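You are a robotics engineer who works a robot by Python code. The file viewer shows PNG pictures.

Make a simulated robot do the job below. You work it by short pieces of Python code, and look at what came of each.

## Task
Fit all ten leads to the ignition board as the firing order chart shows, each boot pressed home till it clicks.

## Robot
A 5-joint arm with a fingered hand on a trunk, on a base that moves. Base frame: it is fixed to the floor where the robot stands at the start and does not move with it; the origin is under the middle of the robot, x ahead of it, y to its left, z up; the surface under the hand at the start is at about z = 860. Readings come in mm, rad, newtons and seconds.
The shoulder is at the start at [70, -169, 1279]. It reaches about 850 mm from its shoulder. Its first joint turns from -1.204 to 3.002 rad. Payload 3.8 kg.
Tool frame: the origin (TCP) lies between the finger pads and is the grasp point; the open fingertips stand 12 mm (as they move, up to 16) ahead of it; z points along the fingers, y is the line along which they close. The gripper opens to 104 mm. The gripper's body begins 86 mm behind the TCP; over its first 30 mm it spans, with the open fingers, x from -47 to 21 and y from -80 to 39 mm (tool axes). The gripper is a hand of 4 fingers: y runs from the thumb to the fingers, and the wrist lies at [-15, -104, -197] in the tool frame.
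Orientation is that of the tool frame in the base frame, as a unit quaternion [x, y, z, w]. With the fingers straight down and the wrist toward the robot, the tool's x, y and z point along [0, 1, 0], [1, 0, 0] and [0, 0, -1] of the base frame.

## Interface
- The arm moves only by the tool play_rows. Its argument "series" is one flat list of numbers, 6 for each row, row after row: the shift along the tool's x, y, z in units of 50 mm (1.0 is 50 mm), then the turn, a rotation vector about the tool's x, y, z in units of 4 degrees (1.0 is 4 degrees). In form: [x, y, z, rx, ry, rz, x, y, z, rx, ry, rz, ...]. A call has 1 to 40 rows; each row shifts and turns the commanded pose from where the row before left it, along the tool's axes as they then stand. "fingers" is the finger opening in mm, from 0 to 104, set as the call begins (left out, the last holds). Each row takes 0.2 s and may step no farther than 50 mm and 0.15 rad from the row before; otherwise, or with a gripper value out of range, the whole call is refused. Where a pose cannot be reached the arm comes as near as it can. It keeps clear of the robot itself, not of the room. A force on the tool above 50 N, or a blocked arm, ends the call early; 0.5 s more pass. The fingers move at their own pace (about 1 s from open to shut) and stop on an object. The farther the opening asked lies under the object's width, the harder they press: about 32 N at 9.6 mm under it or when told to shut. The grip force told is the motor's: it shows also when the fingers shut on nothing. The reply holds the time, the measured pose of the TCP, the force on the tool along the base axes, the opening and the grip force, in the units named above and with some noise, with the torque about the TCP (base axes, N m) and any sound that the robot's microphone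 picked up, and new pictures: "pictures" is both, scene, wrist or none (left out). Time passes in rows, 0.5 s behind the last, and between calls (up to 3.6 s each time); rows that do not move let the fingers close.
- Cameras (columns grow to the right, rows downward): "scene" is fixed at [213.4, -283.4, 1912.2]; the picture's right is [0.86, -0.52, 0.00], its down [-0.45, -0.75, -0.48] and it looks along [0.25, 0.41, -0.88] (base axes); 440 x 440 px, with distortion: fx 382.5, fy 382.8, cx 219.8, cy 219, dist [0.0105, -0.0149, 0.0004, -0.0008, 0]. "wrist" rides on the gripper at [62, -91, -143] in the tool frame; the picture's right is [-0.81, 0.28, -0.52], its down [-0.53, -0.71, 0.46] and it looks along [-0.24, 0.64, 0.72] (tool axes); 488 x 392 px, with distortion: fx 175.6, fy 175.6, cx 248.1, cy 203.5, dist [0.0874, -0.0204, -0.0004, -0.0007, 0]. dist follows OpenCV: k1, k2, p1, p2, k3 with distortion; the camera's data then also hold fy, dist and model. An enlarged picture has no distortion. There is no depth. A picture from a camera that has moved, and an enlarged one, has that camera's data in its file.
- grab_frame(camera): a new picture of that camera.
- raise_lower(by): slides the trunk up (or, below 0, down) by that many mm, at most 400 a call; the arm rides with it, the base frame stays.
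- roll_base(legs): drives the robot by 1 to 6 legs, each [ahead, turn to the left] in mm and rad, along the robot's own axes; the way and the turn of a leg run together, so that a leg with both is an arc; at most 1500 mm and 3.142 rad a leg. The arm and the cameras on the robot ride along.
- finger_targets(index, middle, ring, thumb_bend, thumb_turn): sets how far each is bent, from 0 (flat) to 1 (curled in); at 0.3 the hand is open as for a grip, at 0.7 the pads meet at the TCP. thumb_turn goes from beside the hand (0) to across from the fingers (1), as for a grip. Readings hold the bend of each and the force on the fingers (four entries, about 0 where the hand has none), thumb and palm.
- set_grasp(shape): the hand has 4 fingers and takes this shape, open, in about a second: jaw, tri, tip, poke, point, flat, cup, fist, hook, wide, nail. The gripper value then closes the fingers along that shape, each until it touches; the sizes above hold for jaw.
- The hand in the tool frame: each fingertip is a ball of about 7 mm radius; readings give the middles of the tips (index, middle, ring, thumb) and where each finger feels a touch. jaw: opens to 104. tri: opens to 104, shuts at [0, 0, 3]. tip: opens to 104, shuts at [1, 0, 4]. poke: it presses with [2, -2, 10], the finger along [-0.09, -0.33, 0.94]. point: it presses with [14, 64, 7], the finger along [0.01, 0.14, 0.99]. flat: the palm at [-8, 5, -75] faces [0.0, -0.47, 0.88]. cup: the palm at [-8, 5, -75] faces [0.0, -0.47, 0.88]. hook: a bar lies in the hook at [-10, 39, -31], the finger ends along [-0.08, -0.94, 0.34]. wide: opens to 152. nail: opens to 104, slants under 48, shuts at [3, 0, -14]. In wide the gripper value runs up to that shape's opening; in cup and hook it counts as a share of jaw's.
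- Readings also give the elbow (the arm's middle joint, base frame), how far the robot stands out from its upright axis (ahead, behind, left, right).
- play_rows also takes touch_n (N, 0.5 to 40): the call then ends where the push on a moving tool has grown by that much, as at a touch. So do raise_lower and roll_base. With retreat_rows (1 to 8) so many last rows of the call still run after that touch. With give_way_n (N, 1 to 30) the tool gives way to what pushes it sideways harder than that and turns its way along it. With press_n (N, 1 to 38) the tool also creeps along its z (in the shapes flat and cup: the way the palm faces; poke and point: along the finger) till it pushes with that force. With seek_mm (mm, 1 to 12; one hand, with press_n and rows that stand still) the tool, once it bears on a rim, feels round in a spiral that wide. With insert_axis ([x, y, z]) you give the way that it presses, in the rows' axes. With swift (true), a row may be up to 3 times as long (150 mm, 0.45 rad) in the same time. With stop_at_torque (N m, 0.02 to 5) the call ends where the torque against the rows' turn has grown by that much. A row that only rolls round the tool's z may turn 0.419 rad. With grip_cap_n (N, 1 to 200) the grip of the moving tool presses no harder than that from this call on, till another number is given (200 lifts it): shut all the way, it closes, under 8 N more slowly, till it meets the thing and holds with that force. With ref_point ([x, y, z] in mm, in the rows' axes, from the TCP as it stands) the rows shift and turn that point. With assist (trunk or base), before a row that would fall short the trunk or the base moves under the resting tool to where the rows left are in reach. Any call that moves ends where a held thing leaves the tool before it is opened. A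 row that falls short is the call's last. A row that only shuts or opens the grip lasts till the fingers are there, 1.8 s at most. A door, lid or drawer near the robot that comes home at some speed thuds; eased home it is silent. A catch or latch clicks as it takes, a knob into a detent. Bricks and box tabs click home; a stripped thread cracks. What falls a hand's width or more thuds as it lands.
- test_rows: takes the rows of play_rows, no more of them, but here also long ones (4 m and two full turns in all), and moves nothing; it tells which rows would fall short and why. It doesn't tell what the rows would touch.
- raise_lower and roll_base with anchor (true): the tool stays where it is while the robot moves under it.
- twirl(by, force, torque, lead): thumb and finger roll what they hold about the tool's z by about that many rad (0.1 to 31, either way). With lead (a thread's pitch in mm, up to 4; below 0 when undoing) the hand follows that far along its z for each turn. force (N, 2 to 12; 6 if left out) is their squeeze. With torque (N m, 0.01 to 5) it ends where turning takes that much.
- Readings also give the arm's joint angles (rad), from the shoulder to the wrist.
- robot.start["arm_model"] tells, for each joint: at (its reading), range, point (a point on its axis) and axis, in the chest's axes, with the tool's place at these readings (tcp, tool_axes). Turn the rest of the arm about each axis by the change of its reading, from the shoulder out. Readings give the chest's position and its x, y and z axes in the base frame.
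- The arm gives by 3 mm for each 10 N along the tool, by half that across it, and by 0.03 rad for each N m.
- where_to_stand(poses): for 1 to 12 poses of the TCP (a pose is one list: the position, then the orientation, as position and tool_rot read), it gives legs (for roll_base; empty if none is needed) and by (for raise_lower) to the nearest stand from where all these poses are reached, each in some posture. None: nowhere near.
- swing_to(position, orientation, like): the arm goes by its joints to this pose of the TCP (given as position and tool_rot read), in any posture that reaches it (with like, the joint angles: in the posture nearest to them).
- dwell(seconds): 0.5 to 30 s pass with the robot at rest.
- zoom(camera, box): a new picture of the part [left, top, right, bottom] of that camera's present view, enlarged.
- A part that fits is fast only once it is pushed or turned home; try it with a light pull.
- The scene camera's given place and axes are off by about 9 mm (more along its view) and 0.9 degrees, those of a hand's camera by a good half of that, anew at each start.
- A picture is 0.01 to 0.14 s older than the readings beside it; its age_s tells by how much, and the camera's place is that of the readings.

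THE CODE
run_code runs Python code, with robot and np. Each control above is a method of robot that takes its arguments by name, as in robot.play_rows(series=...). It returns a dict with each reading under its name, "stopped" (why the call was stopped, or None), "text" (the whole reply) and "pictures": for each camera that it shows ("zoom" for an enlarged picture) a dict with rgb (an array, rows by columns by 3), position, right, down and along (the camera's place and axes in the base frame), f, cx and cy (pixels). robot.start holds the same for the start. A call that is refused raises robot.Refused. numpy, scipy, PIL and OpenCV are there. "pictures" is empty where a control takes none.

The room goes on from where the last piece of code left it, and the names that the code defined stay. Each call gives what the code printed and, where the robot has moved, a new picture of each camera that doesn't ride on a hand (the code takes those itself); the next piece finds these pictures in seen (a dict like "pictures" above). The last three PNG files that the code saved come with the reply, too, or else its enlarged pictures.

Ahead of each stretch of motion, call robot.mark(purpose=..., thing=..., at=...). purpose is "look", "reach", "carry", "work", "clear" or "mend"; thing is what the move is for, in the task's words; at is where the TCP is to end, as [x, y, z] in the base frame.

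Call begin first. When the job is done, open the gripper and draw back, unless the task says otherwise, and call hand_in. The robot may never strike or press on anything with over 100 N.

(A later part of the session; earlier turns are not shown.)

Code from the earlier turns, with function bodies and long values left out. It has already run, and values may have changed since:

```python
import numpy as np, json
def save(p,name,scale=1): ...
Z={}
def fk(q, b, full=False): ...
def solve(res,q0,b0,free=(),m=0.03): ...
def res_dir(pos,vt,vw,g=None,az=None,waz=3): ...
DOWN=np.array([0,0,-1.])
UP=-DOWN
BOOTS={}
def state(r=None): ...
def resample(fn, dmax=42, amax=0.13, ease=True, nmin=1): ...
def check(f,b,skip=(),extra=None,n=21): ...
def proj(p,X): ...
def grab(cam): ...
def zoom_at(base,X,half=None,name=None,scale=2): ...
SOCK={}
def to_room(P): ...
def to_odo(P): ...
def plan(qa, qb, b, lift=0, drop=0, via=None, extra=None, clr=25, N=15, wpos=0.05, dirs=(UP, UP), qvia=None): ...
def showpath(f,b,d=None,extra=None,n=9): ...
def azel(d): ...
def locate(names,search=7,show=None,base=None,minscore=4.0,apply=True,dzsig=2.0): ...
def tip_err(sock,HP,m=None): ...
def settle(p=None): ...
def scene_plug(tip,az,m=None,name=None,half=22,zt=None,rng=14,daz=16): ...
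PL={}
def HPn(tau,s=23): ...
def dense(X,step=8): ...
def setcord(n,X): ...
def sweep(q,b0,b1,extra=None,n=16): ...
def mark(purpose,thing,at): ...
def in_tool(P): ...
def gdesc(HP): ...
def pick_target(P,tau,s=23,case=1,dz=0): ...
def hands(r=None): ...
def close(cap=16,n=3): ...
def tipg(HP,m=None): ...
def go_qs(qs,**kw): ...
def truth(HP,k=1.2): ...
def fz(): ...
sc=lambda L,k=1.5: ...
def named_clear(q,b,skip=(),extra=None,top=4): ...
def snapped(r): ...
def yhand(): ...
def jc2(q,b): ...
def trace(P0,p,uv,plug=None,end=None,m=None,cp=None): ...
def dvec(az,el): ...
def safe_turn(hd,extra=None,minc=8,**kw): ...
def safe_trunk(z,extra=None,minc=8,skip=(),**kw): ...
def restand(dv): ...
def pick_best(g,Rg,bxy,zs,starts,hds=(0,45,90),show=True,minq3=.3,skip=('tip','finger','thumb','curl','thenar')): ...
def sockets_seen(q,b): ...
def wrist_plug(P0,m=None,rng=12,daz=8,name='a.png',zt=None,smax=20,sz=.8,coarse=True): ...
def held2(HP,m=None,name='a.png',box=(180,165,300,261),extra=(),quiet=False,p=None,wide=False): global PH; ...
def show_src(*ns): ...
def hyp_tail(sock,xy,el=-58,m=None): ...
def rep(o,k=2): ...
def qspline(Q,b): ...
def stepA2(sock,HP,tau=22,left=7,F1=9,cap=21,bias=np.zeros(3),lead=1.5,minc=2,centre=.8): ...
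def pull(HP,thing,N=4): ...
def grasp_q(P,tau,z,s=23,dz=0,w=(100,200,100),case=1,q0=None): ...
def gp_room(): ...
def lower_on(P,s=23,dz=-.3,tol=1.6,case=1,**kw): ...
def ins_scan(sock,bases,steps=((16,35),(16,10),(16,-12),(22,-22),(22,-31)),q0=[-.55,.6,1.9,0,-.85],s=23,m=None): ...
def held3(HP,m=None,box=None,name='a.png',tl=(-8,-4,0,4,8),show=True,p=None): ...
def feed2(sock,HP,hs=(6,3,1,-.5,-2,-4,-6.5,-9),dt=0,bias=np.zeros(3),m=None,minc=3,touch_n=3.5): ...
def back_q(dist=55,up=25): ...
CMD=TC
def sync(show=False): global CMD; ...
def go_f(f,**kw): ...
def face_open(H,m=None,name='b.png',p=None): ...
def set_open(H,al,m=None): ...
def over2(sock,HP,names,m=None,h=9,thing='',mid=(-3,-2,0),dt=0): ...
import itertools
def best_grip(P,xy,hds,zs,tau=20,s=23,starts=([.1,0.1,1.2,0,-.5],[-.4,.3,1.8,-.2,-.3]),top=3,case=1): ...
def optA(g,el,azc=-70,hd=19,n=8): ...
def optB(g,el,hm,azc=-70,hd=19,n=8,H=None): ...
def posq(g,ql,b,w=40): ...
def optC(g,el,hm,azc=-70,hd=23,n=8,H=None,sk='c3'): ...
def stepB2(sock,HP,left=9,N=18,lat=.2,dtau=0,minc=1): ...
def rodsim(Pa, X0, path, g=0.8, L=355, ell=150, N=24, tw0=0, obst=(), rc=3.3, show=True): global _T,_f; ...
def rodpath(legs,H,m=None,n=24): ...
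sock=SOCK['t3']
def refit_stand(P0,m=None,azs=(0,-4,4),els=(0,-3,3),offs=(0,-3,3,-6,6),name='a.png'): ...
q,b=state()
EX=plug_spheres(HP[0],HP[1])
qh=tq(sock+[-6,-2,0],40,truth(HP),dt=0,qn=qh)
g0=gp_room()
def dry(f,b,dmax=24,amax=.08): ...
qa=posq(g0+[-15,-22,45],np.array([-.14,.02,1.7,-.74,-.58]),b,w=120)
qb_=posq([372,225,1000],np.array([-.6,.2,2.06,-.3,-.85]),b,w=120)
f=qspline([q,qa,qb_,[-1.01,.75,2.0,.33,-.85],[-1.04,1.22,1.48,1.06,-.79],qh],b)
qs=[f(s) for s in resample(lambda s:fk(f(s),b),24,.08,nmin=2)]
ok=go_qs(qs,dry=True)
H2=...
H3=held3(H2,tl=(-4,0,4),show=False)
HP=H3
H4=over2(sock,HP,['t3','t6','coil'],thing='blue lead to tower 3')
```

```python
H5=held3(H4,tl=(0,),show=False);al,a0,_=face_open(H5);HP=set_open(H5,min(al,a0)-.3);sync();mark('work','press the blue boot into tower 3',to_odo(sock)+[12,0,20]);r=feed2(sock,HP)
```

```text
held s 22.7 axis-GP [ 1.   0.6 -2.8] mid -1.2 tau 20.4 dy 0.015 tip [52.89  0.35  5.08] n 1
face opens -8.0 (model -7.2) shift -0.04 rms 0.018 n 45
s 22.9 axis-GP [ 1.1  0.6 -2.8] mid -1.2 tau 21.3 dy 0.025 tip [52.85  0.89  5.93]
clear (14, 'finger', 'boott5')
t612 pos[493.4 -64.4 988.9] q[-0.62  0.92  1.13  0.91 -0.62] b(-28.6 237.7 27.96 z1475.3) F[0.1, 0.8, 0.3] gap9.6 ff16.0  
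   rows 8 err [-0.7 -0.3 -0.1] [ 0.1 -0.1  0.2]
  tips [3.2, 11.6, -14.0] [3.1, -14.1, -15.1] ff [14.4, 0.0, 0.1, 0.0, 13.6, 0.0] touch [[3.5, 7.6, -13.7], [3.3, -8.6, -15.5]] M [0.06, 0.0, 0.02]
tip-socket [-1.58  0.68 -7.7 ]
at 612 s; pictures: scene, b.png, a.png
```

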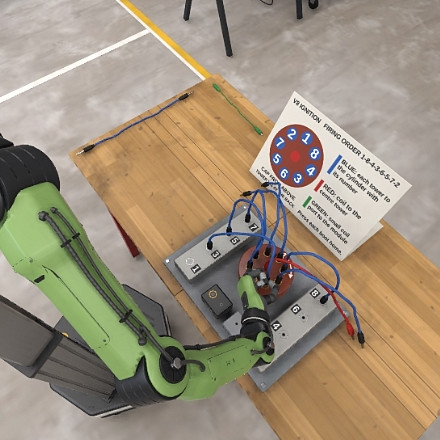

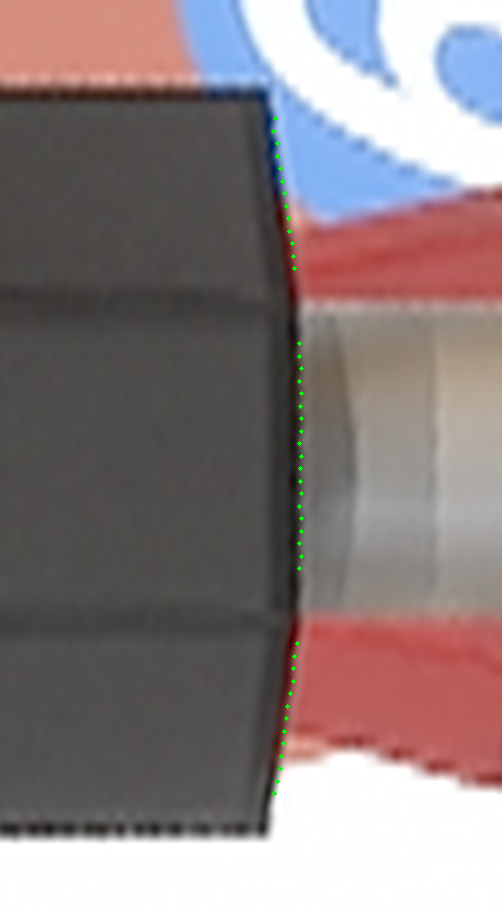

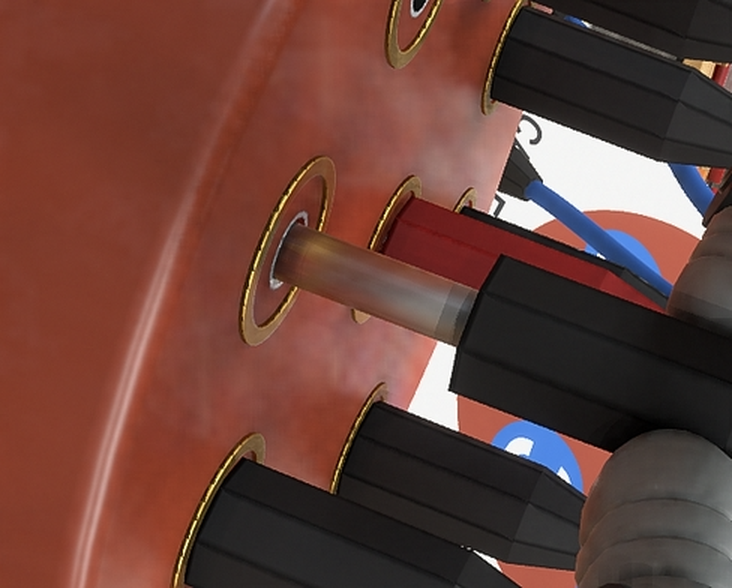

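```python
sync();r=stepA2(sock,HP,tau=23,bias=-1.0*yhand(),left=8)
zoom_at(grab('wrist'),sock+[0,0,10],41,'a.png',1.5);
```

```text
gh [-1.88  0.45 45.33] clear [(13, 'finger', 'boott5'), (13, 'finger', 'boott5'), (13, 'finger', 'boott5'), (13, 'finger', 'boott5'), (13, 'finger', 'boott5'), (13, 'finger', 'boott5')]
t613 pos[495.  -65.9 974.3] q[-0.6   0.89  1.13  0.83 -0.59] b(-29.9 238.2 27.96 z1473.5) F[-2.1, 3.8, 12.5] gap9.6 ff20.4  ['mean force: [-1.84, 4.07, 12.43]']
   rows 8 err [-1.6  3.1  4. ] [-0.5 -0.1  0.2]
  tips [4.1, 10.6, -13.9] [1.9, -13.1, -15.1] ff [22.8, 0.0, 0.1, 0.0, 17.9, 0.0] touch [[4.0, 6.7, -13.4], [2.2, -9.3, -16.1]] M [0.1, 0.16, -0.04]
  grip pt [ 1.3   0.21 30.05] s 23.0
  moment at pin [-0.03 -0.07] shift [-0.8  0.4]
at 613 s; pictures: scene, a.png
```

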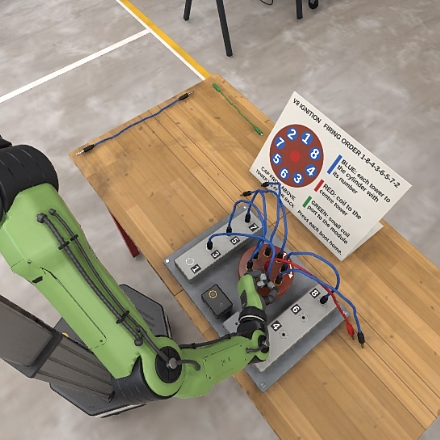

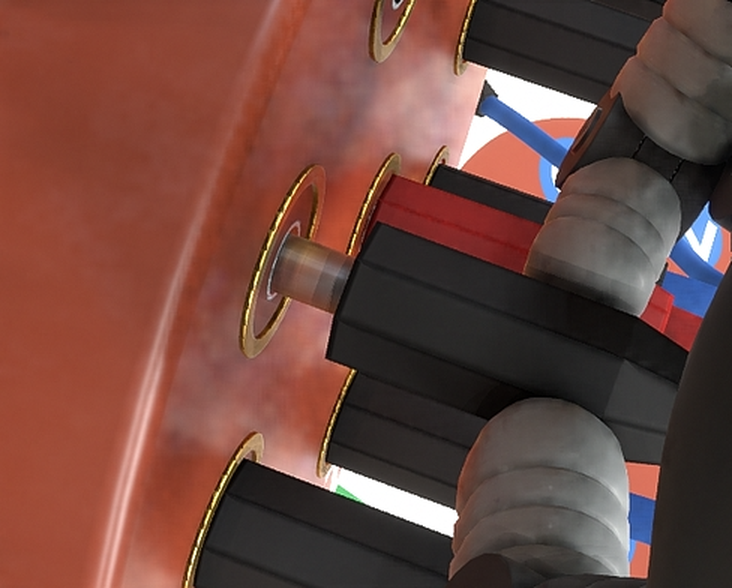

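```python
sync();r=stepB2(sock,HP,left=7.5,N=18,lat=.1);print(snapped(r))
zoom_at(grab('wrist'),sock+[0,0,10],41,'a.png',1.5);
```

```text
moment at pin [-0.03 -0.07] shift [-0.8  0.4]
clear (10, 'finger', 'boott5') tau 23.151698929213275
t615 pos[494.9 -63.8 964.2] q[-0.58  0.86  1.12  0.81 -0.6 ] b(-30.2 238.9 27.95 z1473.9) F[-0.8, 3.2, 16.6] gap9.7 ff21.0  ['mean force: [-1.19, 2.63, 17.28]', 'heard: snap']
   rows 8 err [-0.8  5.8  4.1] [-0.6  0.1  0. ]
  tips [4.1, 10.6, -13.9] [1.9, -13.1, -15.1] ff [23.0, 0.0, 0.1, 0.0, 19.7, 0.0] touch [[3.7, 6.6, -14.7], [1.2, -9.2, -15.3]] M [0.09, 0.26, -0.05]
  grip pt [-0.04  0.01 20.8 ] s 23.0
  moment at pin [0.08 0.01] shift [ 0.1 -1. ]
True
at 615 s; pictures: scene, a.png
```

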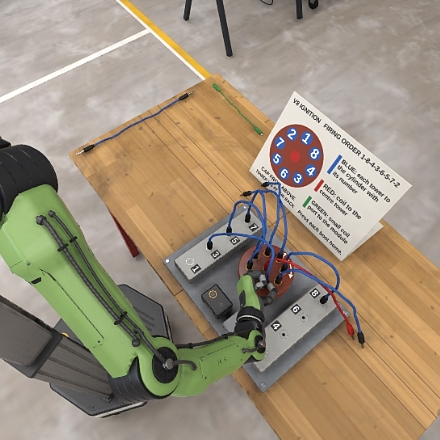

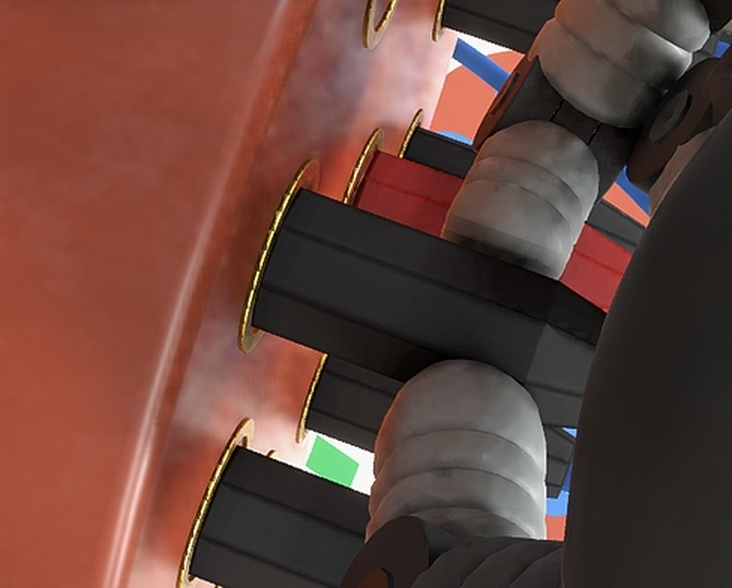

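```python
sync();r=pull(HP,'the boot in tower 3');zoom_at(grab('wrist'),sock+[0,0,10],41,'a.png',1.5)
p=grab('scene');zoom_at(p,np.array([460,30,1020.]),50,'b.png',2);
```

```text
t616 pos[495.3 -65.  966.7] q[-0.6   0.87  1.13  0.81 -0.61] b(-26.5 236.8 27.96 z1476.9) F[0.0, 2.2, -6.3] gap8.7 ff20.7  ['mean force: [-0.14, 3.49, -5.36]']
   rows 6 err [ 0.5  0.1 -1.5] [0.5 0.1 0. ]
moved [-0.64  0.16  3.87]
at 616 s; pictures: scene, a.png, b.png
```

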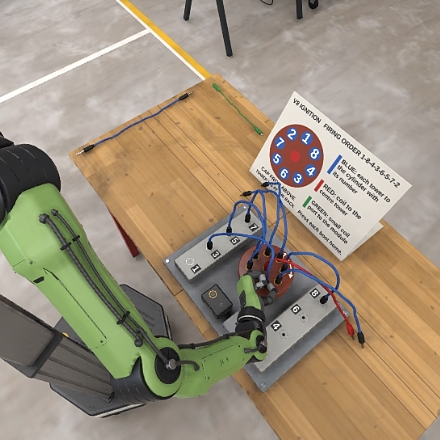

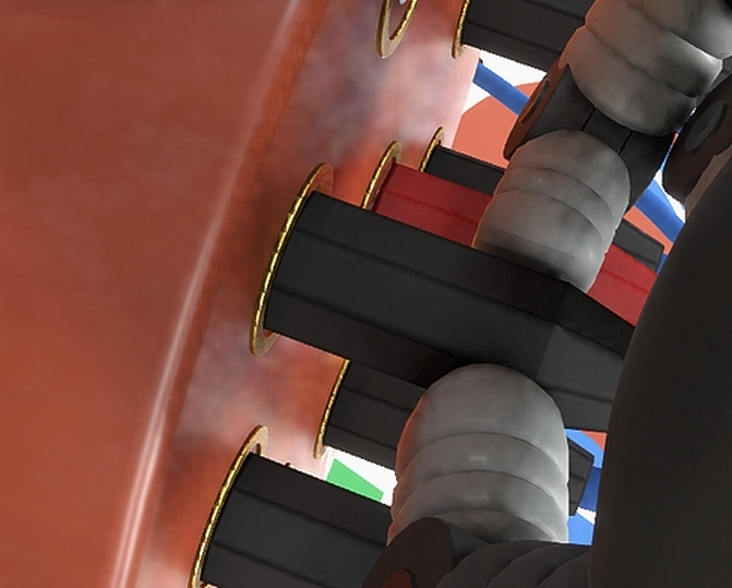

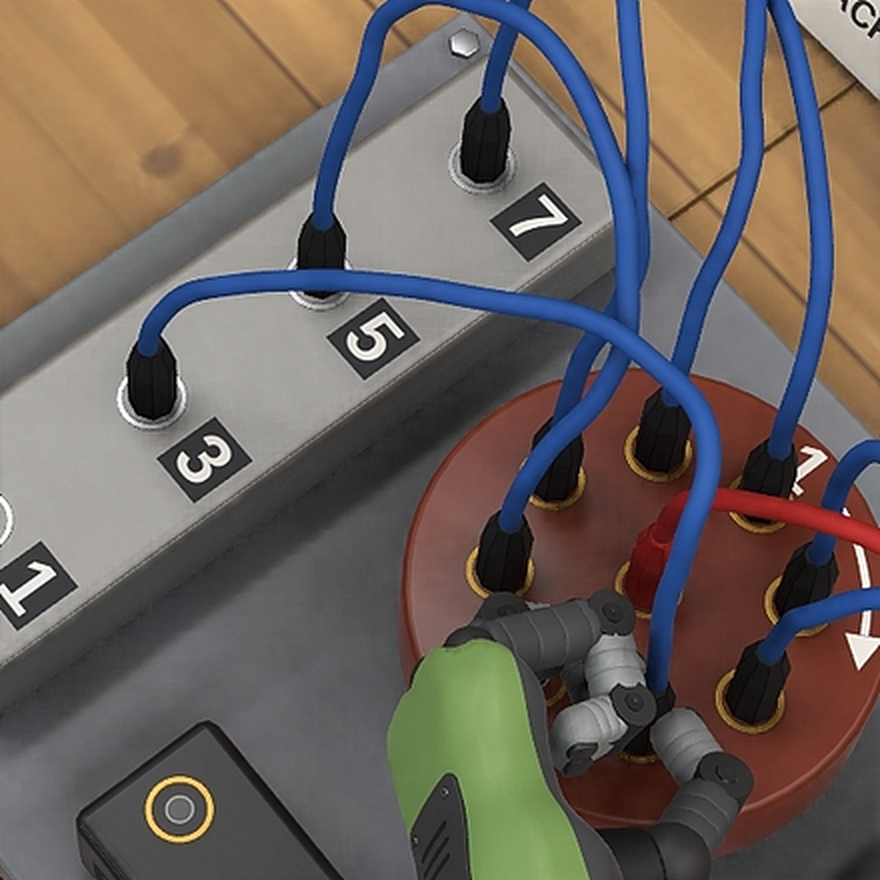

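```python
BOOTS['t3']=SOCK['t3'];pz_=Z['b.png']
uv=sc([(148,350),(165,305),(215,284),(300,279),(400,288),(500,300),(590,320),(660,365),(705,420),(708,480),(680,560),(662,630),(657,688)],2)
X,T=trace(SOCK['c3']+[0,0,40],pz_,uv,end=(SOCK['t3']+[0,0,40],DOWN));print(X[::2].round());setcord('L3c',X[:17])
uv=sc([(510,528),(530,475),(580,420),(618,360),(628,280),(620,190),(590,110),(540,35),(480,10),(420,3),(378,30),(360,90),(335,160),(322,225)],2)
X,T=trace(SOCK['t5']+[0,0,40],pz_,uv,end=(SOCK['c5']+[0,0,40],DOWN));print(X[::2].round());setcord('L5c',X[:17])
Ps,_=scene_plug(PL['L6'][0]+30*PL['L6'][1],azel(PL['L6'][1])[0]);print(PL['L6'][0]);bxy=state()[1][:2].copy()
g_,Rg=pick_target(PL['L6'],21);o=pick_best(g_,Rg,bxy,(1230,1260,1290,1320),([-.95,1.35,1.77,.1,1.57],),hds=(100,))
sync();q,b=state();q1=back_q(30,8);qb_=posq([345,-30,1035],np.array([-1.0,1.15,1.55,.9,-.55]),b);f=qspline([q,q1,qb_],b);showpath(f,b,None,None,6)
b2=b.copy();b2[2]=np.radians(103);print(sweep(qb_,b,b2,None,40),to_room(fk(qb_,b2)[0]))
```

```text
top 1098 rms 4.6
[[ 415.  125.  962.]
 [ 415.  116. 1005.]
 [ 420.   98. 1045.]
 [ 436.   73. 1078.]
 [ 463.   42. 1096.]
 [ 489.    7. 1094.]
 [ 498.  -27. 1068.]
 [ 490.  -47. 1030.]
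 [ 482.  -55.  987.]
 [ 482.  -55.  947.]]
top 1116 rms 13.1
[[ 473.    9.  987.]
 [ 481.    7. 1030.]
 [ 490.   13. 1073.]
 [ 489.   40. 1107.]
 [ 480.   82. 1116.]
 [ 484.  118. 1091.]
 [ 490.  132. 1050.]
 [ 489.  135. 1006.]
 [ 485.  134.  962.]
 [ 485.  134.  922.]]
face [235.58 687.58 867.45] az -172.8 score 0.94 fit 94/100 0.12
[235.92 688.05 868.29]
   z 1230 hd 96 [-0.84  1.75  1.93 -0.07  1.99] sv17 [(33, 'palm', 'table'), (275, 'elbow', 'cordL5c')]
   z 1260 hd 99 [-0.86  1.63  1.88 -0.06  1.91] sv19 [(33, 'palm', 'table'), (275, 'elbow', 'cordL5c')]
   z 1290 hd 103 [-0.88  1.5   1.81 -0.04  1.83] sv24 [(33, 'palm', 'table'), (276, 'elbow', 'cordL5c')]
   z 1320 hd 107 [-0.89  1.37  1.73 -0.    1.76] sv32 [(33, 'palm', 'table'), (277, 'elbow', 'cordL5c')]
0.00 [481. -68. 972.]  [-0.6   0.87  1.13  0.81 -0.61] (0.1, 'curl', 'boott3')
0.20 [450. -71. 978.]  [-0.68  0.9   1.14  0.93 -0.61] (21.5, 'tip', 'boott3')
0.40 [423. -71. 990.]  [-0.76  0.95  1.17  1.01 -0.61] (42.4, 'tip', 'cap')
0.60 [ 399.  -66. 1005.]  [-0.86  1.02  1.23  1.07 -0.6 ] (64.2, 'tip', 'boott3')
0.80 [ 374.  -55. 1020.]  [-0.97  1.1   1.31  1.1  -0.58] (84.6, 'tip', 'boott3')
1.00 [ 345.  -39. 1033.]  [-1.07  1.19  1.39  1.13 -0.56] (100.4, 'tip', 'mod')
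((-32.5, 'cuff', 'cordL5c'), np.float64(0.44)) [ 311.46  544.92 1028.14]
at 616 s; pictures: scene, 2094_zoom.png
```

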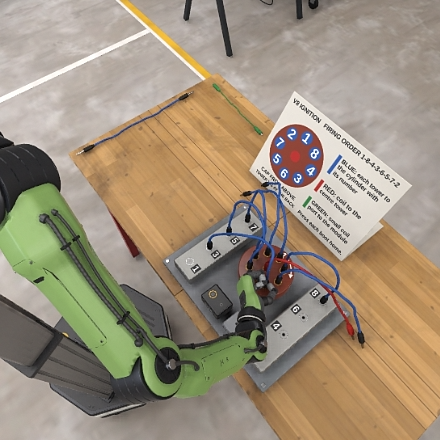

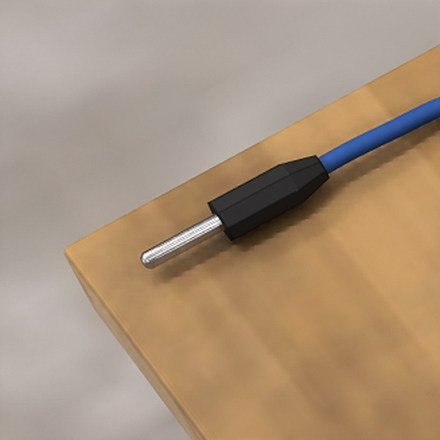

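```python
setcord('L5c',dense(np.array([[473,9,987],[480,8,1031],[494,18,1073],[505,45,1106],[507,85,1115],[500,122,1092],[492,136,1050],[487,137,1006],[485,134,962.]]),20))
qb_=np.array([-1.0,1.0,1.95,.45,-.6]);qm=posq([385,-50,1015],np.array([-.88,1.05,1.4,.9,-.6]),b);f=qspline([q,q1,qm,qb_],b);showpath(f,b,None,None,8)
print(sweep(qb_,b,b2,None,40),to_room(fk(qb_,b2)[0]))
```

```text
0.00 [481. -68. 972.]  [-0.6   0.87  1.13  0.81 -0.61] (0.1, 'curl', 'boott3')
0.14 [440. -73. 983.]  [-0.71  0.92  1.15  0.96 -0.61] (28.0, 'tip', 'cap')
0.29 [ 406.  -73. 1004.]  [-0.88  1.05  1.24  1.02 -0.61] (59.5, 'tip', 'boott3')
0.43 [ 375.  -53. 1017.]  [-1.01  1.16  1.37  1.01 -0.61] (81.3, 'tip', 'boott3')
0.57 [ 351.  -19. 1019.]  [-1.08  1.2   1.51  0.93 -0.61] (89.8, 'tip', 'coil')
0.71 [ 336.   22. 1021.]  [-1.09  1.17  1.65  0.8  -0.61] (91.0, 'tip', 'coil')
0.86 [ 333.   67. 1028.]  [-1.05  1.1   1.8   0.63 -0.6 ] (79.6, 'tip', 'cordL3c')
1.00 [ 338.  114. 1045.]  [-1.    1.    1.95  0.45 -0.6 ] (63.0, 'tip', 'cordL3c')
((50.2, 'tip', 'cordL3c'), np.float64(0.08)) [ 163.57  574.74 1039.83]
at 616 s; pictures: none, as the robot has not moved
```

```python
mark('clear','the boot in tower 3',fk(qb_,b)[0]);go_f(f,head=1,fingers=25,dmax=36)
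mark('reach','blue lead for cylinder 6',g_);safe_turn(102);sync()
w=grab('wrist');save(w,'b.png',2);print(proj(w,PL['L6'][0]))
W6=wrist_plug(PL['L6'],rng=14,daz=8)
```

```text
t621 pos[ 350.7  122.5 1037.7] q[-1.    1.    1.96  0.44 -0.6 ] b(-28.1 236.9 27.95 z1476.8) F[0.5, 0.5, 0.0] gap25.0 ff0.0  
   rows 12 err [ 0.8  1.6 -1.9] [ 0.3 -0.  -0.2]
turn (84, 'tip', 'bootc3') (51.8, 'tip', 'cordL3c')
t625 pos[ 188.1  567.6 1038.4] q[-1.    1.    1.95  0.44 -0.6 ] b(-26.9 237.1 101.89 z1476.9) F[0.0, 0.5, -0.2] gap25.0 ff0.0  
[[ 80.48 332.29]]
face [241.54 690.52 868.39] az -173.2 el 0.5 score 1.00 fit 92/95 0.10 moved [5.63 2.46 0.1 ] u [0.   0.05 1.  ]
at 625 s; pictures: scene, b.png, a.png
```

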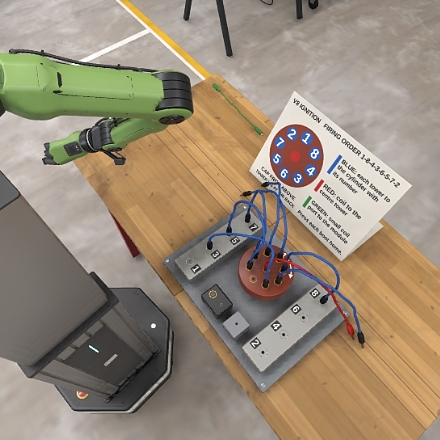

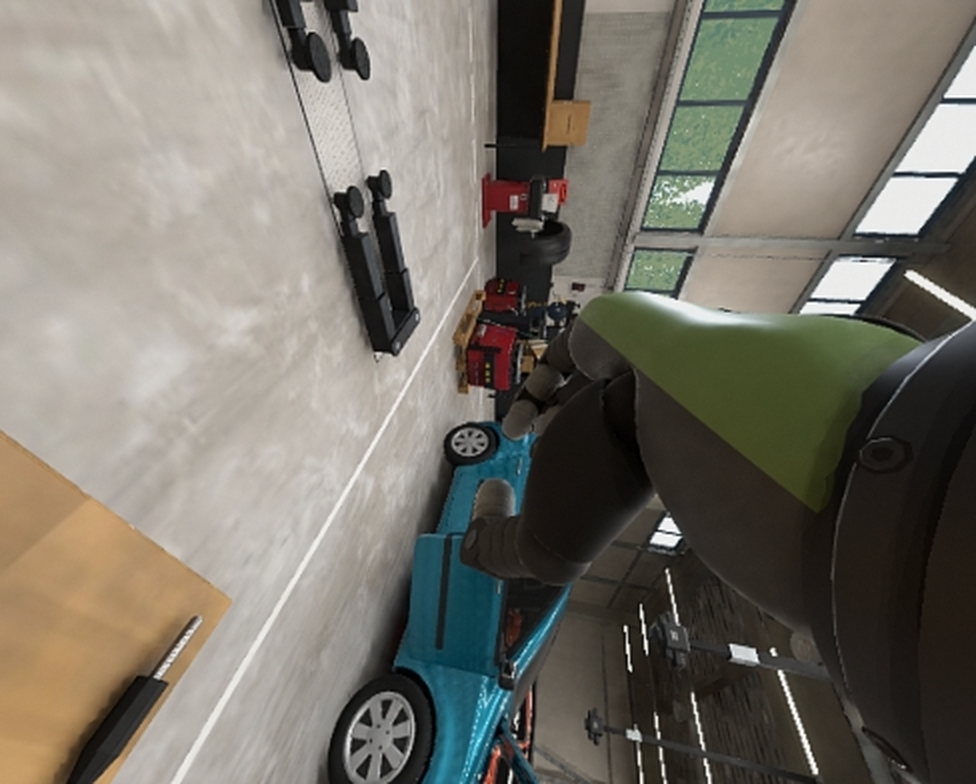

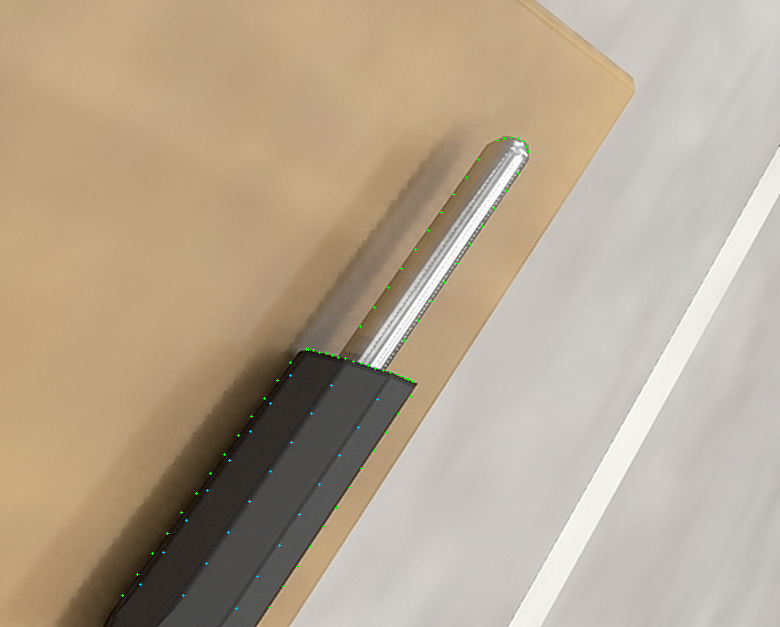

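```python
restand(PL['L6'][0]-W6[0])
for z in(1275,1283,1290): qg=grasp_q(PL['L6'],22,z,q0=[-.88,1.5,1.81,-.04,1.83])
qg=grasp_q(PL['L6'],22,1283,q0=[-.88,1.5,1.81,-.04,1.83]);q,b=state()
f=plan(q,qg,b,clr=40);showpath(f,b,None,None,7);print(check(f,b,(),None,31))
```

```text
1275 [-0.88  1.56  1.8   0.02  1.88] tau 22 dy 0.01 roll -0.6 [(1, 'tip', 'table'), (279, 'elbow', 'cordL5c')]
1283 [-0.87  1.52  1.8  -0.01  1.85] tau 22 dy -0.00 roll 0.3 [(5, 'tip', 'table'), (271, 'elbow', 'cordL5c')]
1290 [-0.86  1.48  1.81 -0.02  1.82] tau 22 dy -0.02 roll 1.4 [(8, 'tip', 'table'), (261, 'elbow', 'cordL5c')]
1283 [-0.87  1.52  1.8  -0.01  1.85] tau 22 dy -0.00 roll 0.3 [(5, 'tip', 'table'), (271, 'elbow', 'cordL5c')]
0.00 [ 192.  554. 1044.]  [-1.    1.    1.95  0.44 -0.6 ] (173.6, 'thenar', 'table')
0.17 [ 205.  577. 1041.]  [-0.95  1.11  1.93  0.37 -0.15] (166.4, 'tip', 'table')
0.33 [ 220.  600. 1043.]  [-0.91  1.22  1.91  0.3   0.27] (166.5, 'tip', 'table')
0.50 [ 236.  621. 1047.]  [-0.89  1.31  1.89  0.23  0.68] (172.0, 'tip', 'table')
0.67 [ 253.  642. 1053.]  [-0.87  1.39  1.86  0.15  1.07] (180.9, 'tip', 'table')
0.83 [ 270.  664. 1059.]  [-0.87  1.46  1.83  0.07  1.46] (189.7, 'tip', 'table')
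1.00 [ 287.  686. 1067.]  [-0.87  1.52  1.8  -0.01  1.85] (199.0, 'tip', 'table')
(((165.7, 'tip', 'table'), np.float64(0.23)), np.float64(0.15))
at 625 s; pictures: none, as the robot has not moved
```

```python
qg=grasp_q(PL['L6'],22,1280,q0=qg);f=plan(q,qg,b,clr=40);g_,_=pick_target(PL['L6'],22);mark('reach','blue lead for cylinder 6',g_)
go_f(f,dmax=40,amax=.14)
safe_trunk(1280+30,skip=('tip',));settle()
P=wrist_plug(PL['L6'],rng=6,daz=4);print(gdesc(in_tool(P)));print(P[0]-P[1]*23.8-gp_room())
```

```text
1280 [-0.87  1.54  1.8   0.    1.86] tau 22 dy 0.00 roll -0.1 [(4, 'tip', 'table'), (274, 'elbow', 'cordL5c')]
t628 pos[ 283.5  688.4 1054.5] q[-0.87  1.54  1.8   0.    1.87] b(-26.8 237.0 101.87 z1477.3) F[0.0, -0.5, 0.5] gap25.0 ff0.0  
   rows 16 err [-0.8  1.1  0.6] [0.  0.  0.1]
trunk (42, 'curl', 'table')
t631 pos[283.6 688.  886.7] q[-0.87  1.54  1.8   0.    1.86] b(-28.1 236.1 101.87 z1309.6) F[0.7, -0.4, 0.7] gap25.0 ff0.0  
face [238.51 685.96 867.96] az -173.5 el 0.7 score 0.94 fit 68/73 0.10 moved [ 2.6  -2.09 -0.33] u [0.01 0.02 1.  ]
s 21.5 axis-GP [-11.5  -1.9  29.9] mid -0.6 tau 21.1 dy 0.009
[  2.16  -1.71 -32.08]
at 631 s; pictures: scene, a.png
```

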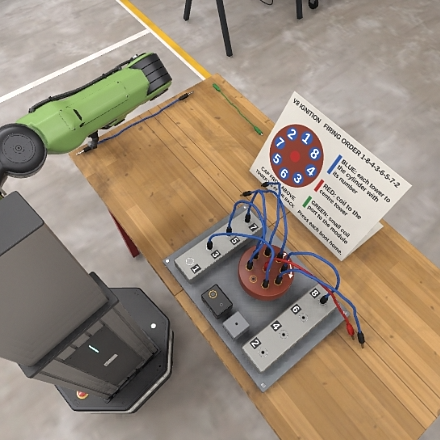

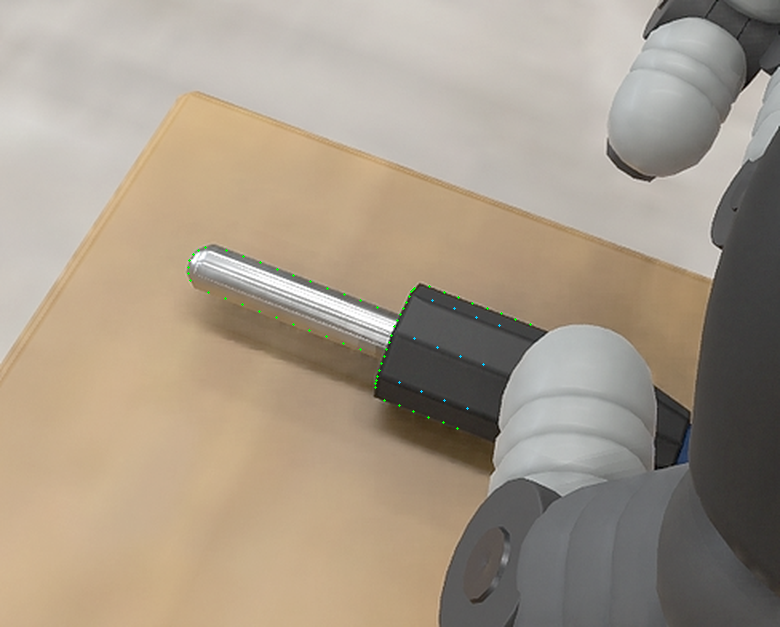

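```python
sync();lower_on(P,s=23.3,dz=-.7,touch_n=6);hands()
P2=wrist_plug(P,coarse=False);print(gdesc(in_tool(P2)),fz())
```

```text
to go [  1.67  -1.77 -32.07]
t632 pos[286.7 685.8 886.5] q[-0.88  1.55  1.78  0.05  1.84] b(-26.6 235.8 101.87 z1308.3) F[0.2, 0.4, -0.4] gap25.0 ff0.1  
   rows 1 err [ 1.3 -0.   0.8] [-0.2  0.   0.3]
to go [  0.95   0.36 -30.94]
trunk (28, 'palm', 'table')
t634 pos[286.  684.6 855.5] q[-0.88  1.54  1.78  0.05  1.84] b(-27.7 236.9 101.87 z1277.9) F[-0.5, -0.2, 0.1] gap25.0 ff0.1  
dead reckoning s 23.8 axis-GP [ 0.4  0.3 -1.1] mid -0.6 tau 21.2 dy 0.047
  tips [2.3, 19.5, -14.0] [2.4, -20.7, -15.4] ff [0.1, 0.1, 0.1, 0.1, 0.1, 0.0] touch None M [0.0, 0.03, 0.0]
face [239.08 685.61 867.79] az -173.8 el 0.0 score 0.00 fit 81/81 0.08 moved [ 0.57 -0.35 -0.17] u [-0.    0.04  1.  ]
s 23.2 axis-GP [ 0.5 -0.3 -1.2] mid -0.6 tau 21.9 dy 0.052 [-0.5 -0.2  0.1]
at 634 s; pictures: scene, a.png
```

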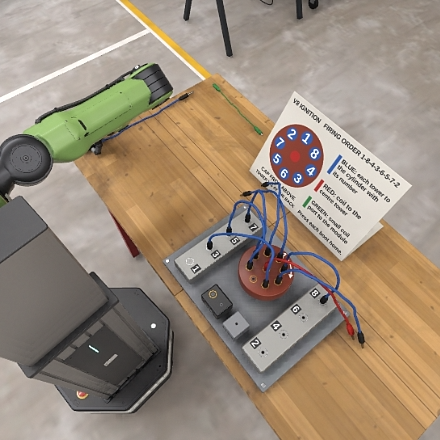

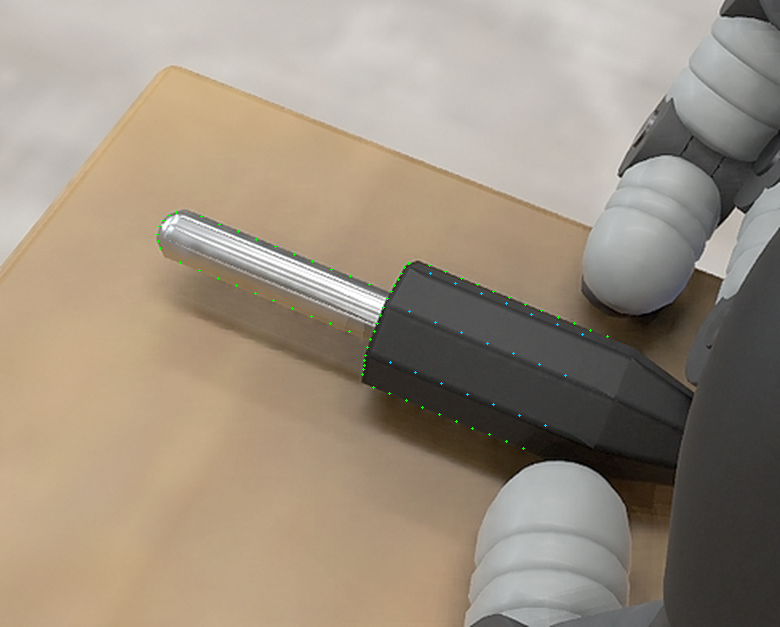

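```python
sync();close(16,5);HP=held2(in_tool(P2));print(fz())
for xy in((15,-200),(5,-160),(0,-120)):
    xo=to_odo(np.array([*xy,0.]))[:2];print(xy,xo)
    o=ins_scan(SOCK['t6'],[(*xo,h,z) for h in(40,44,48,52) for z in(1440,1474)],steps=((14,35),(14,10),(14,-9),(22,-22),(22,-31)),q0=[-.3,.3,1.6,0,-.9])
```

```text
t636 pos[286.1 684.8 855.8] q[-0.88  1.54  1.78  0.04  1.84] b(-27.7 236.7 101.87 z1277.9) F[0.9, 0.3, -0.2] gap8.8 ff16.3  ['mean force: [0.07, -0.14, 0.53]']
  tips [2.7, 11.4, -12.4] [2.2, -13.6, -14.6] ff [15.2, 0.0, 0.0, 0.0, 15.8, 0.0] touch [[2.0, 7.0, -12.8], [2.2, -9.4, -14.0]] M [0.04, -0.02, -0.01]
s 23.3 axis-GP [ 0.8 -0.2 -1.8] mid -1.1 tau 22.2 dy 0.008 roll -8 tilt 89.6 fit 84/84 tip 7 0.08 fc 1.0 tip [52.57 -0.8   7.81]
[ 0.07 -0.14  0.53]
(15, -200) [  17.83 -197.4 ]
xy [  18. -197.] hd 40 z 1440 [-0.36 -0.1   1.83 -0.2  -1.43] zaz [0, 1, 1, 1, 1] [12, 8, 1, 0, 0] ('tip', 'boott5') sv76
xy [  18. -197.] hd 40 z 1474 [-0.33 -0.08  1.69 -0.09 -1.41] zaz [1, 1, 1, 1, 1] [12, 8, 1, 1, 1] ('tip', 'boott5') sv74
xy [  18. -197.] hd 44 z 1440 [-0.4   0.01  1.86 -0.19 -1.32] zaz [6, 6, 6, 5, 5] [15, 11, 4, 3, 3] ('tip', 'boott5') sv76
xy [  18. -197.] hd 44 z 1474 [-0.37  0.01  1.72 -0.08 -1.32] zaz [6, 6, 6, 5, 5] [15, 11, 4, 3, 3] ('tip', 'boott5') sv75
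xy [  18. -197.] hd 48 z 1440 [-0.44  0.13  1.88 -0.17 -1.21] zaz [13, 13, 12, 10, 10] [15, 11, 4, 5, 5] ('tip', 'boott3') sv74
xy [  18. -197.] hd 48 z 1474 [-0.41  0.11  1.73 -0.06 -1.22] zaz [13, 12, 12, 10, 10] [15, 11, 4, 5, 5] ('tip', 'boott3') sv74
xy [  18. -197.] hd 52 z 1440 [-0.5   0.27  1.88 -0.11 -1.09] zaz [23, 21, 20, 16, 16] [12, 7, 0, 1, 1] ('tip', 'boott3') sv72
xy [  18. -197.] hd 52 z 1474 [-0.46  0.22  1.74 -0.01 -1.12] zaz [20, 19, 18, 15, 15] [12, 8, 1, 2, 2] ('tip', 'boott3') sv72
(5, -160) [   8.97 -157.13]
xy [   9. -157.] hd 40 z 1440 [-0.41  0.04  1.87 -0.19 -1.3 ] zaz [3, 3, 3, 1, 1] [13, 9, 2, 1, 1] ('tip', 'boott5') sv75
xy [   9. -157.] hd 40 z 1474 [-0.39  0.03  1.73 -0.07 -1.3 ] zaz [3, 3, 2, 1, 1] [13, 9, 1, 1, 1] ('tip', 'boott5') sv74
xy [   9. -157.] hd 44 z 1440 [-0.46  0.16  1.88 -0.15 -1.18] zaz [10, 10, 9, 7, 6] [16, 12, 5, 4, 4] ('tip', 'boott5') sv74
xy [   9. -157.] hd 44 z 1474 [-0.43  0.13  1.74 -0.05 -1.21] zaz [9, 9, 8, 6, 6] [16, 12, 5, 4, 4] ('tip', 'boott5') sv74
xy [   9. -157.] hd 48 z 1440 [-0.52  0.29  1.89 -0.09 -1.07] zaz [21, 18, 17, 13, 13] [12, 9, 2, 3, 3] ('tip', 'boott3') sv72
xy [   9. -157.] hd 48 z 1474 [-0.48  0.24  1.75  0.   -1.11] zaz [18, 16, 15, 12, 12] [13, 10, 3, 4, 4] ('tip', 'boott3') sv72
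xy [   9. -157.] hd 52 z 1440 [-0.59  0.44  1.87  0.01 -0.95] zaz [36, 30, 27, 22, 21] [6, 2, -3, -2, -2] ('tip', 'boott3') sv68
xy [   9. -157.] hd 52 z 1474 [-0.54  0.36  1.74  0.08 -1.01] zaz [28, 25, 23, 19, 18] [10, 5, -2, -1, 0] ('tip', 'boott3') sv70
(0, -120) [   5.1  -117.01]
xy [   5. -117.] hd 40 z 1440 [-0.48  0.18  1.89 -0.14 -1.17] zaz [7, 6, 6, 3, 3] [16, 11, 3, 2, 2] ('tip', 'boott5') sv74
xy [   5. -117.] hd 40 z 1474 [-0.45  0.15  1.75 -0.03 -1.19] zaz [6, 5, 5, 2, 2] [15, 11, 3, 2, 1] ('tip', 'boott5') sv73
xy [   5. -117.] hd 44 z 1440 [-0.54  0.32  1.89 -0.07 -1.05] zaz [19, 16, 14, 10, 10] [13, 10, 3, 5, 5] ('tip', 'boott3') sv71
xy [   5. -117.] hd 44 z 1474 [-0.5   0.26  1.76  0.02 -1.09] zaz [15, 13, 12, 8, 8] [14, 11, 5, 5, 5] ('tip', 'boott3') sv72
xy [   5. -117.] hd 48 z 1440 [-0.61  0.47  1.87  0.04 -0.94] zaz [35, 28, 24, 19, 18] [7, 3, -2, -1, 0] ('tip', 'boott3') sv68
xy [   5. -117.] hd 48 z 1474 [-0.56  0.38  1.74  0.1  -1.  ] zaz [26, 22, 20, 16, 15] [11, 7, 0, 1, 2] ('tip', 'boott3') sv70
xy [   5. -117.] hd 52 z 1440 [-0.68  0.62  1.82  0.2  -0.84] zaz [50, 41, 36, 30, 28] [-1, -4, -4, -7, -6] ('tip', 'boott3') sv67
xy [   5. -117.] hd 52 z 1474 [-0.62  0.49  1.71  0.22 -0.92] zaz [38, 32, 29, 24, 23] [5, 1, -4, -4, -3] ('tip', 'boott3') sv69
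at 637 s; pictures: scene, a.png
```

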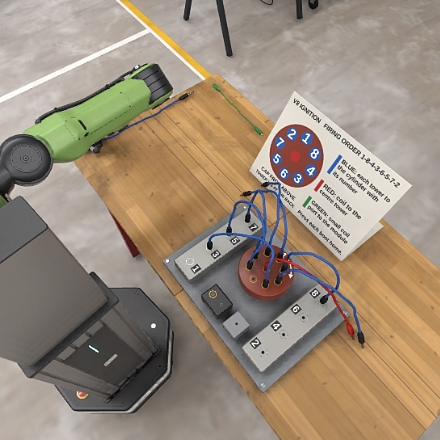

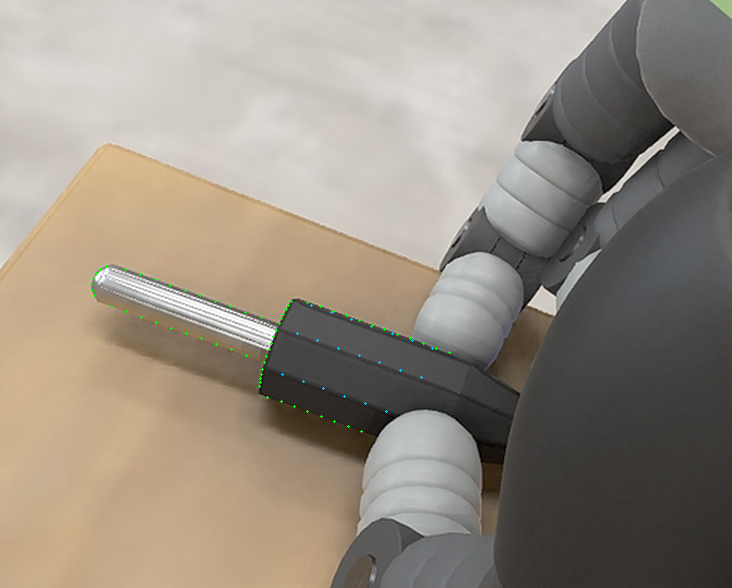

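```python
def ins_best(sock,xo,hds,zs,steps=((16,35),(16,10),(17,-9),(24,-22),(24,-31)),q0=[-.3,.3,1.6,0,-.9],s=23,m=None,top=2,ign=()):
    out=[]
    for hd,z in itertools.product(hds,zs):
        b_=np.array([xo[0],xo[1],np.radians(hd),z]);qq=q0;L=[];C_=[];ok=True;Q=[]
        for ta,h in steps:
            H=HPn(ta,s);qq,_,e=solve(res_dir(to_odo(sock)+[0,0,h],H[1],DOWN,g=tipg(H,m)),qq,b_,m=.05);ok&=e<1;Q.append(qq)
            if not ok: break
            L.append(round(azel(fk(qq,b_)[1][:,2])[0]));C_.append([c for c in named_clear(qq,b_,(),None,30) if c[2] not in ign and not(c[1]=='tip' and c[0]>8 and c[2] in('cap','bankL','bankR','coil','mod'))][0])
        if ok and max(x[2] for x in Q)<2.38: out.append((min(C_),hd,z,qq,L,b_))
    out.sort(key=lambda x:-x[0][0])
    for c,hd,z,qq,L,b_ in out[:top]: print('     hd',hd,'z',z,qq,'zaz',L,c,'sv%.0f'%jc2(qq,b_))
    return out
P6h=hyp_tail(SOCK['t6'],(465,-302),el=-50)
for xy in((15,-200),(25,-280)):
    xo=to_odo(np.array([*xy,0.]))[:2];print('STAND',xy)
    print(' t6');ins_best(SOCK['t6'],xo,(44,46,48,50,52,54,56),(1440,1474),top=1)
    print(' L6 tail');best_grip(P6h,xo,(20,30,40,50,60),(1250,1320,1400,1470),tau=17,top=2,starts=([-.5,.8,1.8,0,-.3],[-.6,1.2,1.5,.5,0]))
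    print(' c6');ins_best(SOCK['c6'],xo,(20,30,40,50,60),(1400,1474),ign=('cordb7','cordred'))
    print(' b7T');best_grip(PL['b7T'],xo,(10,20,30,40,50,60),(1180,1250,1320,1400,1470),tau=17,top=2,starts=([-.5,.8,1.8,0,-.3],[-.6,1.2,1.5,.5,0]))
    print(' c4');ins_best(SOCK['c4'],xo,(20,30,40,50,60),(1400,1474),ign=('cordb7',))
    print(' coil');ins_best(SOCK['coil'],xo,(40,50,60,70,80),(1400,1474))
```

```text
STAND (15, -200)
 t6
     hd 48 z 1440 [-0.44  0.14  1.89 -0.22 -1.18] zaz [13, 12, 12, 9, 9] (5, 'tip', 'boott3') sv75
 L6 tail
     hd 60 z 1470 [-1.02  0.81  1.66  0.07 -0.95] z [ 21. -38.] sv51 (-1, 'tip', 'plate')
     hd 50 z 1470 [-0.84  0.64  1.73 -0.16 -1.19] z [  8. -29.] sv52 (-5, 'finger', 'plate')
 c6
     hd 50 z 1400 [-0.76  0.95  1.64  0.54 -0.63] zaz [61, 53, 47, 43, 40] (31, 'thenar', 'bankR') sv77
     hd 60 z 1474 [-0.71  0.76  1.28  0.77 -0.73] zaz [57, 50, 46, 42, 40] (31, 'thenar', 'bankR') sv70
 b7T
     hd 40 z 1180 [-1.04  2.04  1.09  1.5  -0.4 ] z [ 83. -48.] sv15 (36, 'tip', 'table')
     hd 40 z 1250 [-0.98  1.86  1.33  1.02 -0.39] z [ 58. -44.] sv39 (30, 'tip', 'table')
 c4
     hd 60 z 1400 [-1.01  1.05  1.53  0.93 -0.8 ] zaz [88, 78, 71, 70, 66] (33, 'thenar', 'bankR') sv91
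     hd 50 z 1400 [-0.9   0.92  1.75  0.56 -0.75] zaz [70, 60, 52, 49, 45] (32, 'thenar', 'bankR') sv82
 coil
     hd 60 z 1400 [-0.7   0.06  2.07 -0.13 -1.26] zaz [24, 24, 23, 22, 22] (12, 'thenar', 'coil') sv74
     hd 60 z 1474 [-0.61  0.03  1.76  0.09 -1.28] zaz [23, 23, 22, 21, 21] (12, 'thenar', 'coil') sv73
STAND (25, -280)
 t6
     hd 48 z 1440 [-0.28 -0.08  1.79 -0.27 -1.39] zaz [9, 9, 9, 9, 9] (5, 'tip', 'boott3') sv77
 L6 tail
     hd 40 z 1250 [-1.09  2.21  1.76  0.95 -0.28] z [102. -57.] sv2 (27, 'tip', 'plate')
     hd 60 z 1470 [-0.84  0.61  1.79 -0.26 -1.11] z [ 13. -33.] sv50 (-3, 'tip', 'plate')
 c6
     hd 60 z 1400 [-0.77  0.97  1.61  0.59 -0.63] zaz [72, 64, 58, 54, 51] (31, 'tip', 'cordL8') sv80
     hd 60 z 1474 [-0.61  0.63  1.48  0.43 -0.77] zaz [49, 43, 39, 34, 32] (22, 'thenar', 'bankR') sv67
 b7T
     hd 50 z 1180 [-1.09  2.01  1.03  1.64 -0.4 ] z [102. -49.] sv9 (40, 'tip', 'table')
     hd 50 z 1250 [-1.04  1.86  1.25  1.2  -0.37] z [ 77. -48.] sv33 (35, 'tip', 'table')
 c4
     hd 60 z 1400 [-0.89  0.91  1.76  0.53 -0.75] zaz [79, 69, 62, 58, 54] (33, 'thenar', 'bankR') sv81
     hd 60 z 1474 [-0.73  0.54  1.61  0.41 -0.89] zaz [51, 44, 40, 36, 34] (29, 'thenar', 'bankR') sv70
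 coil
     hd 70 z 1400 [-0.61  0.16  2.03 -0.18 -1.17] zaz [39, 37, 36, 33, 33] (9, 'thenar', 'coil') sv73
     hd 70 z 1474 [-0.53  0.1   1.72  0.05 -1.21] zaz [35, 34, 34, 32, 32] (9, 'thenar', 'coil') sv73
at 637 s; pictures: none, as the robot has not moved
```

```python
def hyp2(xy,az,el):
    d_=dvec(az,el);return (np.array([*xy,863.])-d_*27,d_,np.cross(d_,UP)/np.linalg.norm(np.cross(d_,UP)))
for xy in((15,-200),(22,-250)):
    xo=to_odo(np.array([*xy,0.]))[:2];print('STAND',xy)
    print(' c6');ins_best(SOCK['c6'],xo,(25,30,35,40,46),(1400,1474),top=6)
    for az in(-85,-100,-115):
        tp=SOCK['c6'][:2]+265*dvec(az,0)[:2]
        for da,el in((0,-55),(-25,-45),(25,-45)):
            print(' tail',tp.round(),az+da,el,end='');o=best_grip(hyp2(tp,az+da,el),xo,(0,10,20,30,40,46),(1250,1320,1400,1470),tau=17,top=1,starts=([-.5,.8,1.8,0,-.3],[-.6,1.2,1.5,.5,0]))
            if not o: print()
```

```text
STAND (15, -200)
 c6
     hd 46 z 1400 [-0.69  0.83  1.75  0.3  -0.66] zaz [51, 43, 36, 30, 28] (13, 'thenar', 'bankR') sv65
     hd 46 z 1474 [-0.54  0.53  1.55  0.26 -0.84] zaz [28, 23, 20, 15, 14] (9, 'thenar', 'bankR') sv66
     hd 30 z 1400 [-0.38  0.19  1.9  -0.29 -1.12] zaz [-5, -6, -6, -9, -9] (8, 'thenar', 'bankR') sv75
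     hd 30 z 1474 [-0.32  0.14  1.6  -0.04 -1.17] zaz [-6, -7, -7, -10, -10] (8, 'cam', 'bankR') sv73
     hd 35 z 1400 [-0.46  0.37  1.91 -0.2  -0.96] zaz [8, 5, 3, -1, -2] (8, 'thenar', 'bankR') sv69
     hd 35 z 1474 [-0.38  0.26  1.61  0.01 -1.06] zaz [2, 1, 0, -4, -4] (8, 'thenar', 'bankR') sv71
 tail [ 548. -436.] -85 -55     hd 20 z 1250 [-1.02  2.05  1.52  0.9  -0.51] z [ 51. -45.] sv16 (27, 'tip', 'table')
 tail [ 548. -436.] -110 -45     hd 40 z 1400 [-0.93  1.19  1.72 -0.19 -0.56] z [ -9. -35.] sv2 (10, 'tip', 'table')
 tail [ 548. -436.] -60 -45     hd 40 z 1400 [-1.    1.15  1.5   0.4  -1.22] z [ 29. -24.] sv62 (4, 'finger', 'table')
 tail [ 478. -433.] -100 -55     hd 46 z 1470 [-0.97  0.88  1.43  0.35 -0.9 ] z [ 12. -35.] sv59 (20, 'tip', 'table')
 tail [ 478. -433.] -125 -45     hd 46 z 1470 [-0.92  0.89  1.62 -0.18 -0.6 ] z [-17. -40.] sv22 (12, 'tip', 'table')
 tail [ 478. -433.] -75 -45     hd 10 z 1250 [-0.93  1.98  2.12  0.03 -0.69] z [ 23. -32.] sv14 (8, 'finger', 'table')
 tail [ 413. -412.] -115 -55     hd 46 z 1470 [-1.05  0.84  1.59  0.25 -0.82] z [ 11. -42.] sv61 (24, 'tip', 'table')
 tail [ 413. -412.] -140 -45     hd 20 z 1250 [-1.06  1.95  1.65  1.06 -0.03] z [ 76. -58.] sv23 (28, 'tip', 'table')
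 tail [ 413. -412.] -90 -45     hd 10 z 1250 [-0.96  1.91  2.38 -0.34 -0.57] z [ 12. -36.] sv41 (10, 'tip', 'table')
STAND (22, -250)
 c6
     hd 46 z 1400 [-0.57  0.59  1.88 -0.02 -0.79] zaz [37, 29, 24, 17, 16] (9, 'thenar', 'bankR') sv62
     hd 30 z 1400 [-0.31  0.01  1.87 -0.32 -1.3 ] zaz [-8, -8, -8, -10, -10] (8, 'cam', 'bankR') sv77
     hd 30 z 1474 [-0.26  0.01  1.57 -0.07 -1.3 ] zaz [-8, -8, -8, -10, -10] (8, 'cam', 'bankR') sv74
     hd 35 z 1400 [-0.37  0.16  1.9  -0.29 -1.15] zaz [-1, -1, -2, -4, -4] (8, 'thenar', 'bankR') sv75
     hd 35 z 1474 [-0.31  0.12  1.6  -0.04 -1.19] zaz [-2, -2, -2, -5, -5] (8, 'thenar', 'bankR') sv73
     hd 40 z 1400 [-0.45  0.34  1.91 -0.22 -0.99] zaz [11, 9, 7, 3, 3] (8, 'thenar', 'bankR') sv70
 tail [ 548. -436.] -85 -55     hd 30 z 1320 [-1.03  1.72  1.69  0.49 -0.59] z [ 37. -40.] sv26 (23, 'tip', 'table')
 tail [ 548. -436.] -110 -45     hd 46 z 1400 [-1.09  1.37  1.65  0.12 -0.38] z [  7. -47.] sv18 (16, 'tip', 'table')
 tail [ 548. -436.] -60 -45     hd 40 z 1400 [-0.92  1.04  1.64  0.21 -1.28] z [ 25. -19.] sv52 (2, 'finger', 'table')
 tail [ 478. -433.] -100 -55     hd 40 z 1400 [-1.09  1.26  1.74  0.26 -0.7 ] z [ 24. -41.] sv43 (23, 'tip', 'table')
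 tail [ 478. -433.] -125 -45     hd 20 z 1250 [-0.94  2.03  2.32 -0.56  0.17] z [-16. -42.] sv21 (13, 'tip', 'table')
 tail [ 478. -433.] -75 -45     hd 40 z 1400 [-1.08  1.13  1.87 -0.01 -1.11] z [ 22. -31.] sv27 (8, 'finger', 'table')
 tail [ 413. -412.] -115 -55     hd 20 z 1250 [-1.06  2.1   1.82  0.92 -0.32] z [ 79. -51.] sv13 (38, 'tip', 'table')
 tail [ 413. -412.] -140 -45     hd 20 z 1250 [-0.98  1.97  1.87  0.74  0.06] z [ 63. -60.] sv30 (32, 'tip', 'table')
 tail [ 413. -412.] -90 -45     hd 40 z 1400 [-1.07  0.9   2.07 -0.31 -1.14] z [ 10. -34.] sv25 (9, 'finger', 'table')
at 637 s; pictures: none, as the robot has not moved
```

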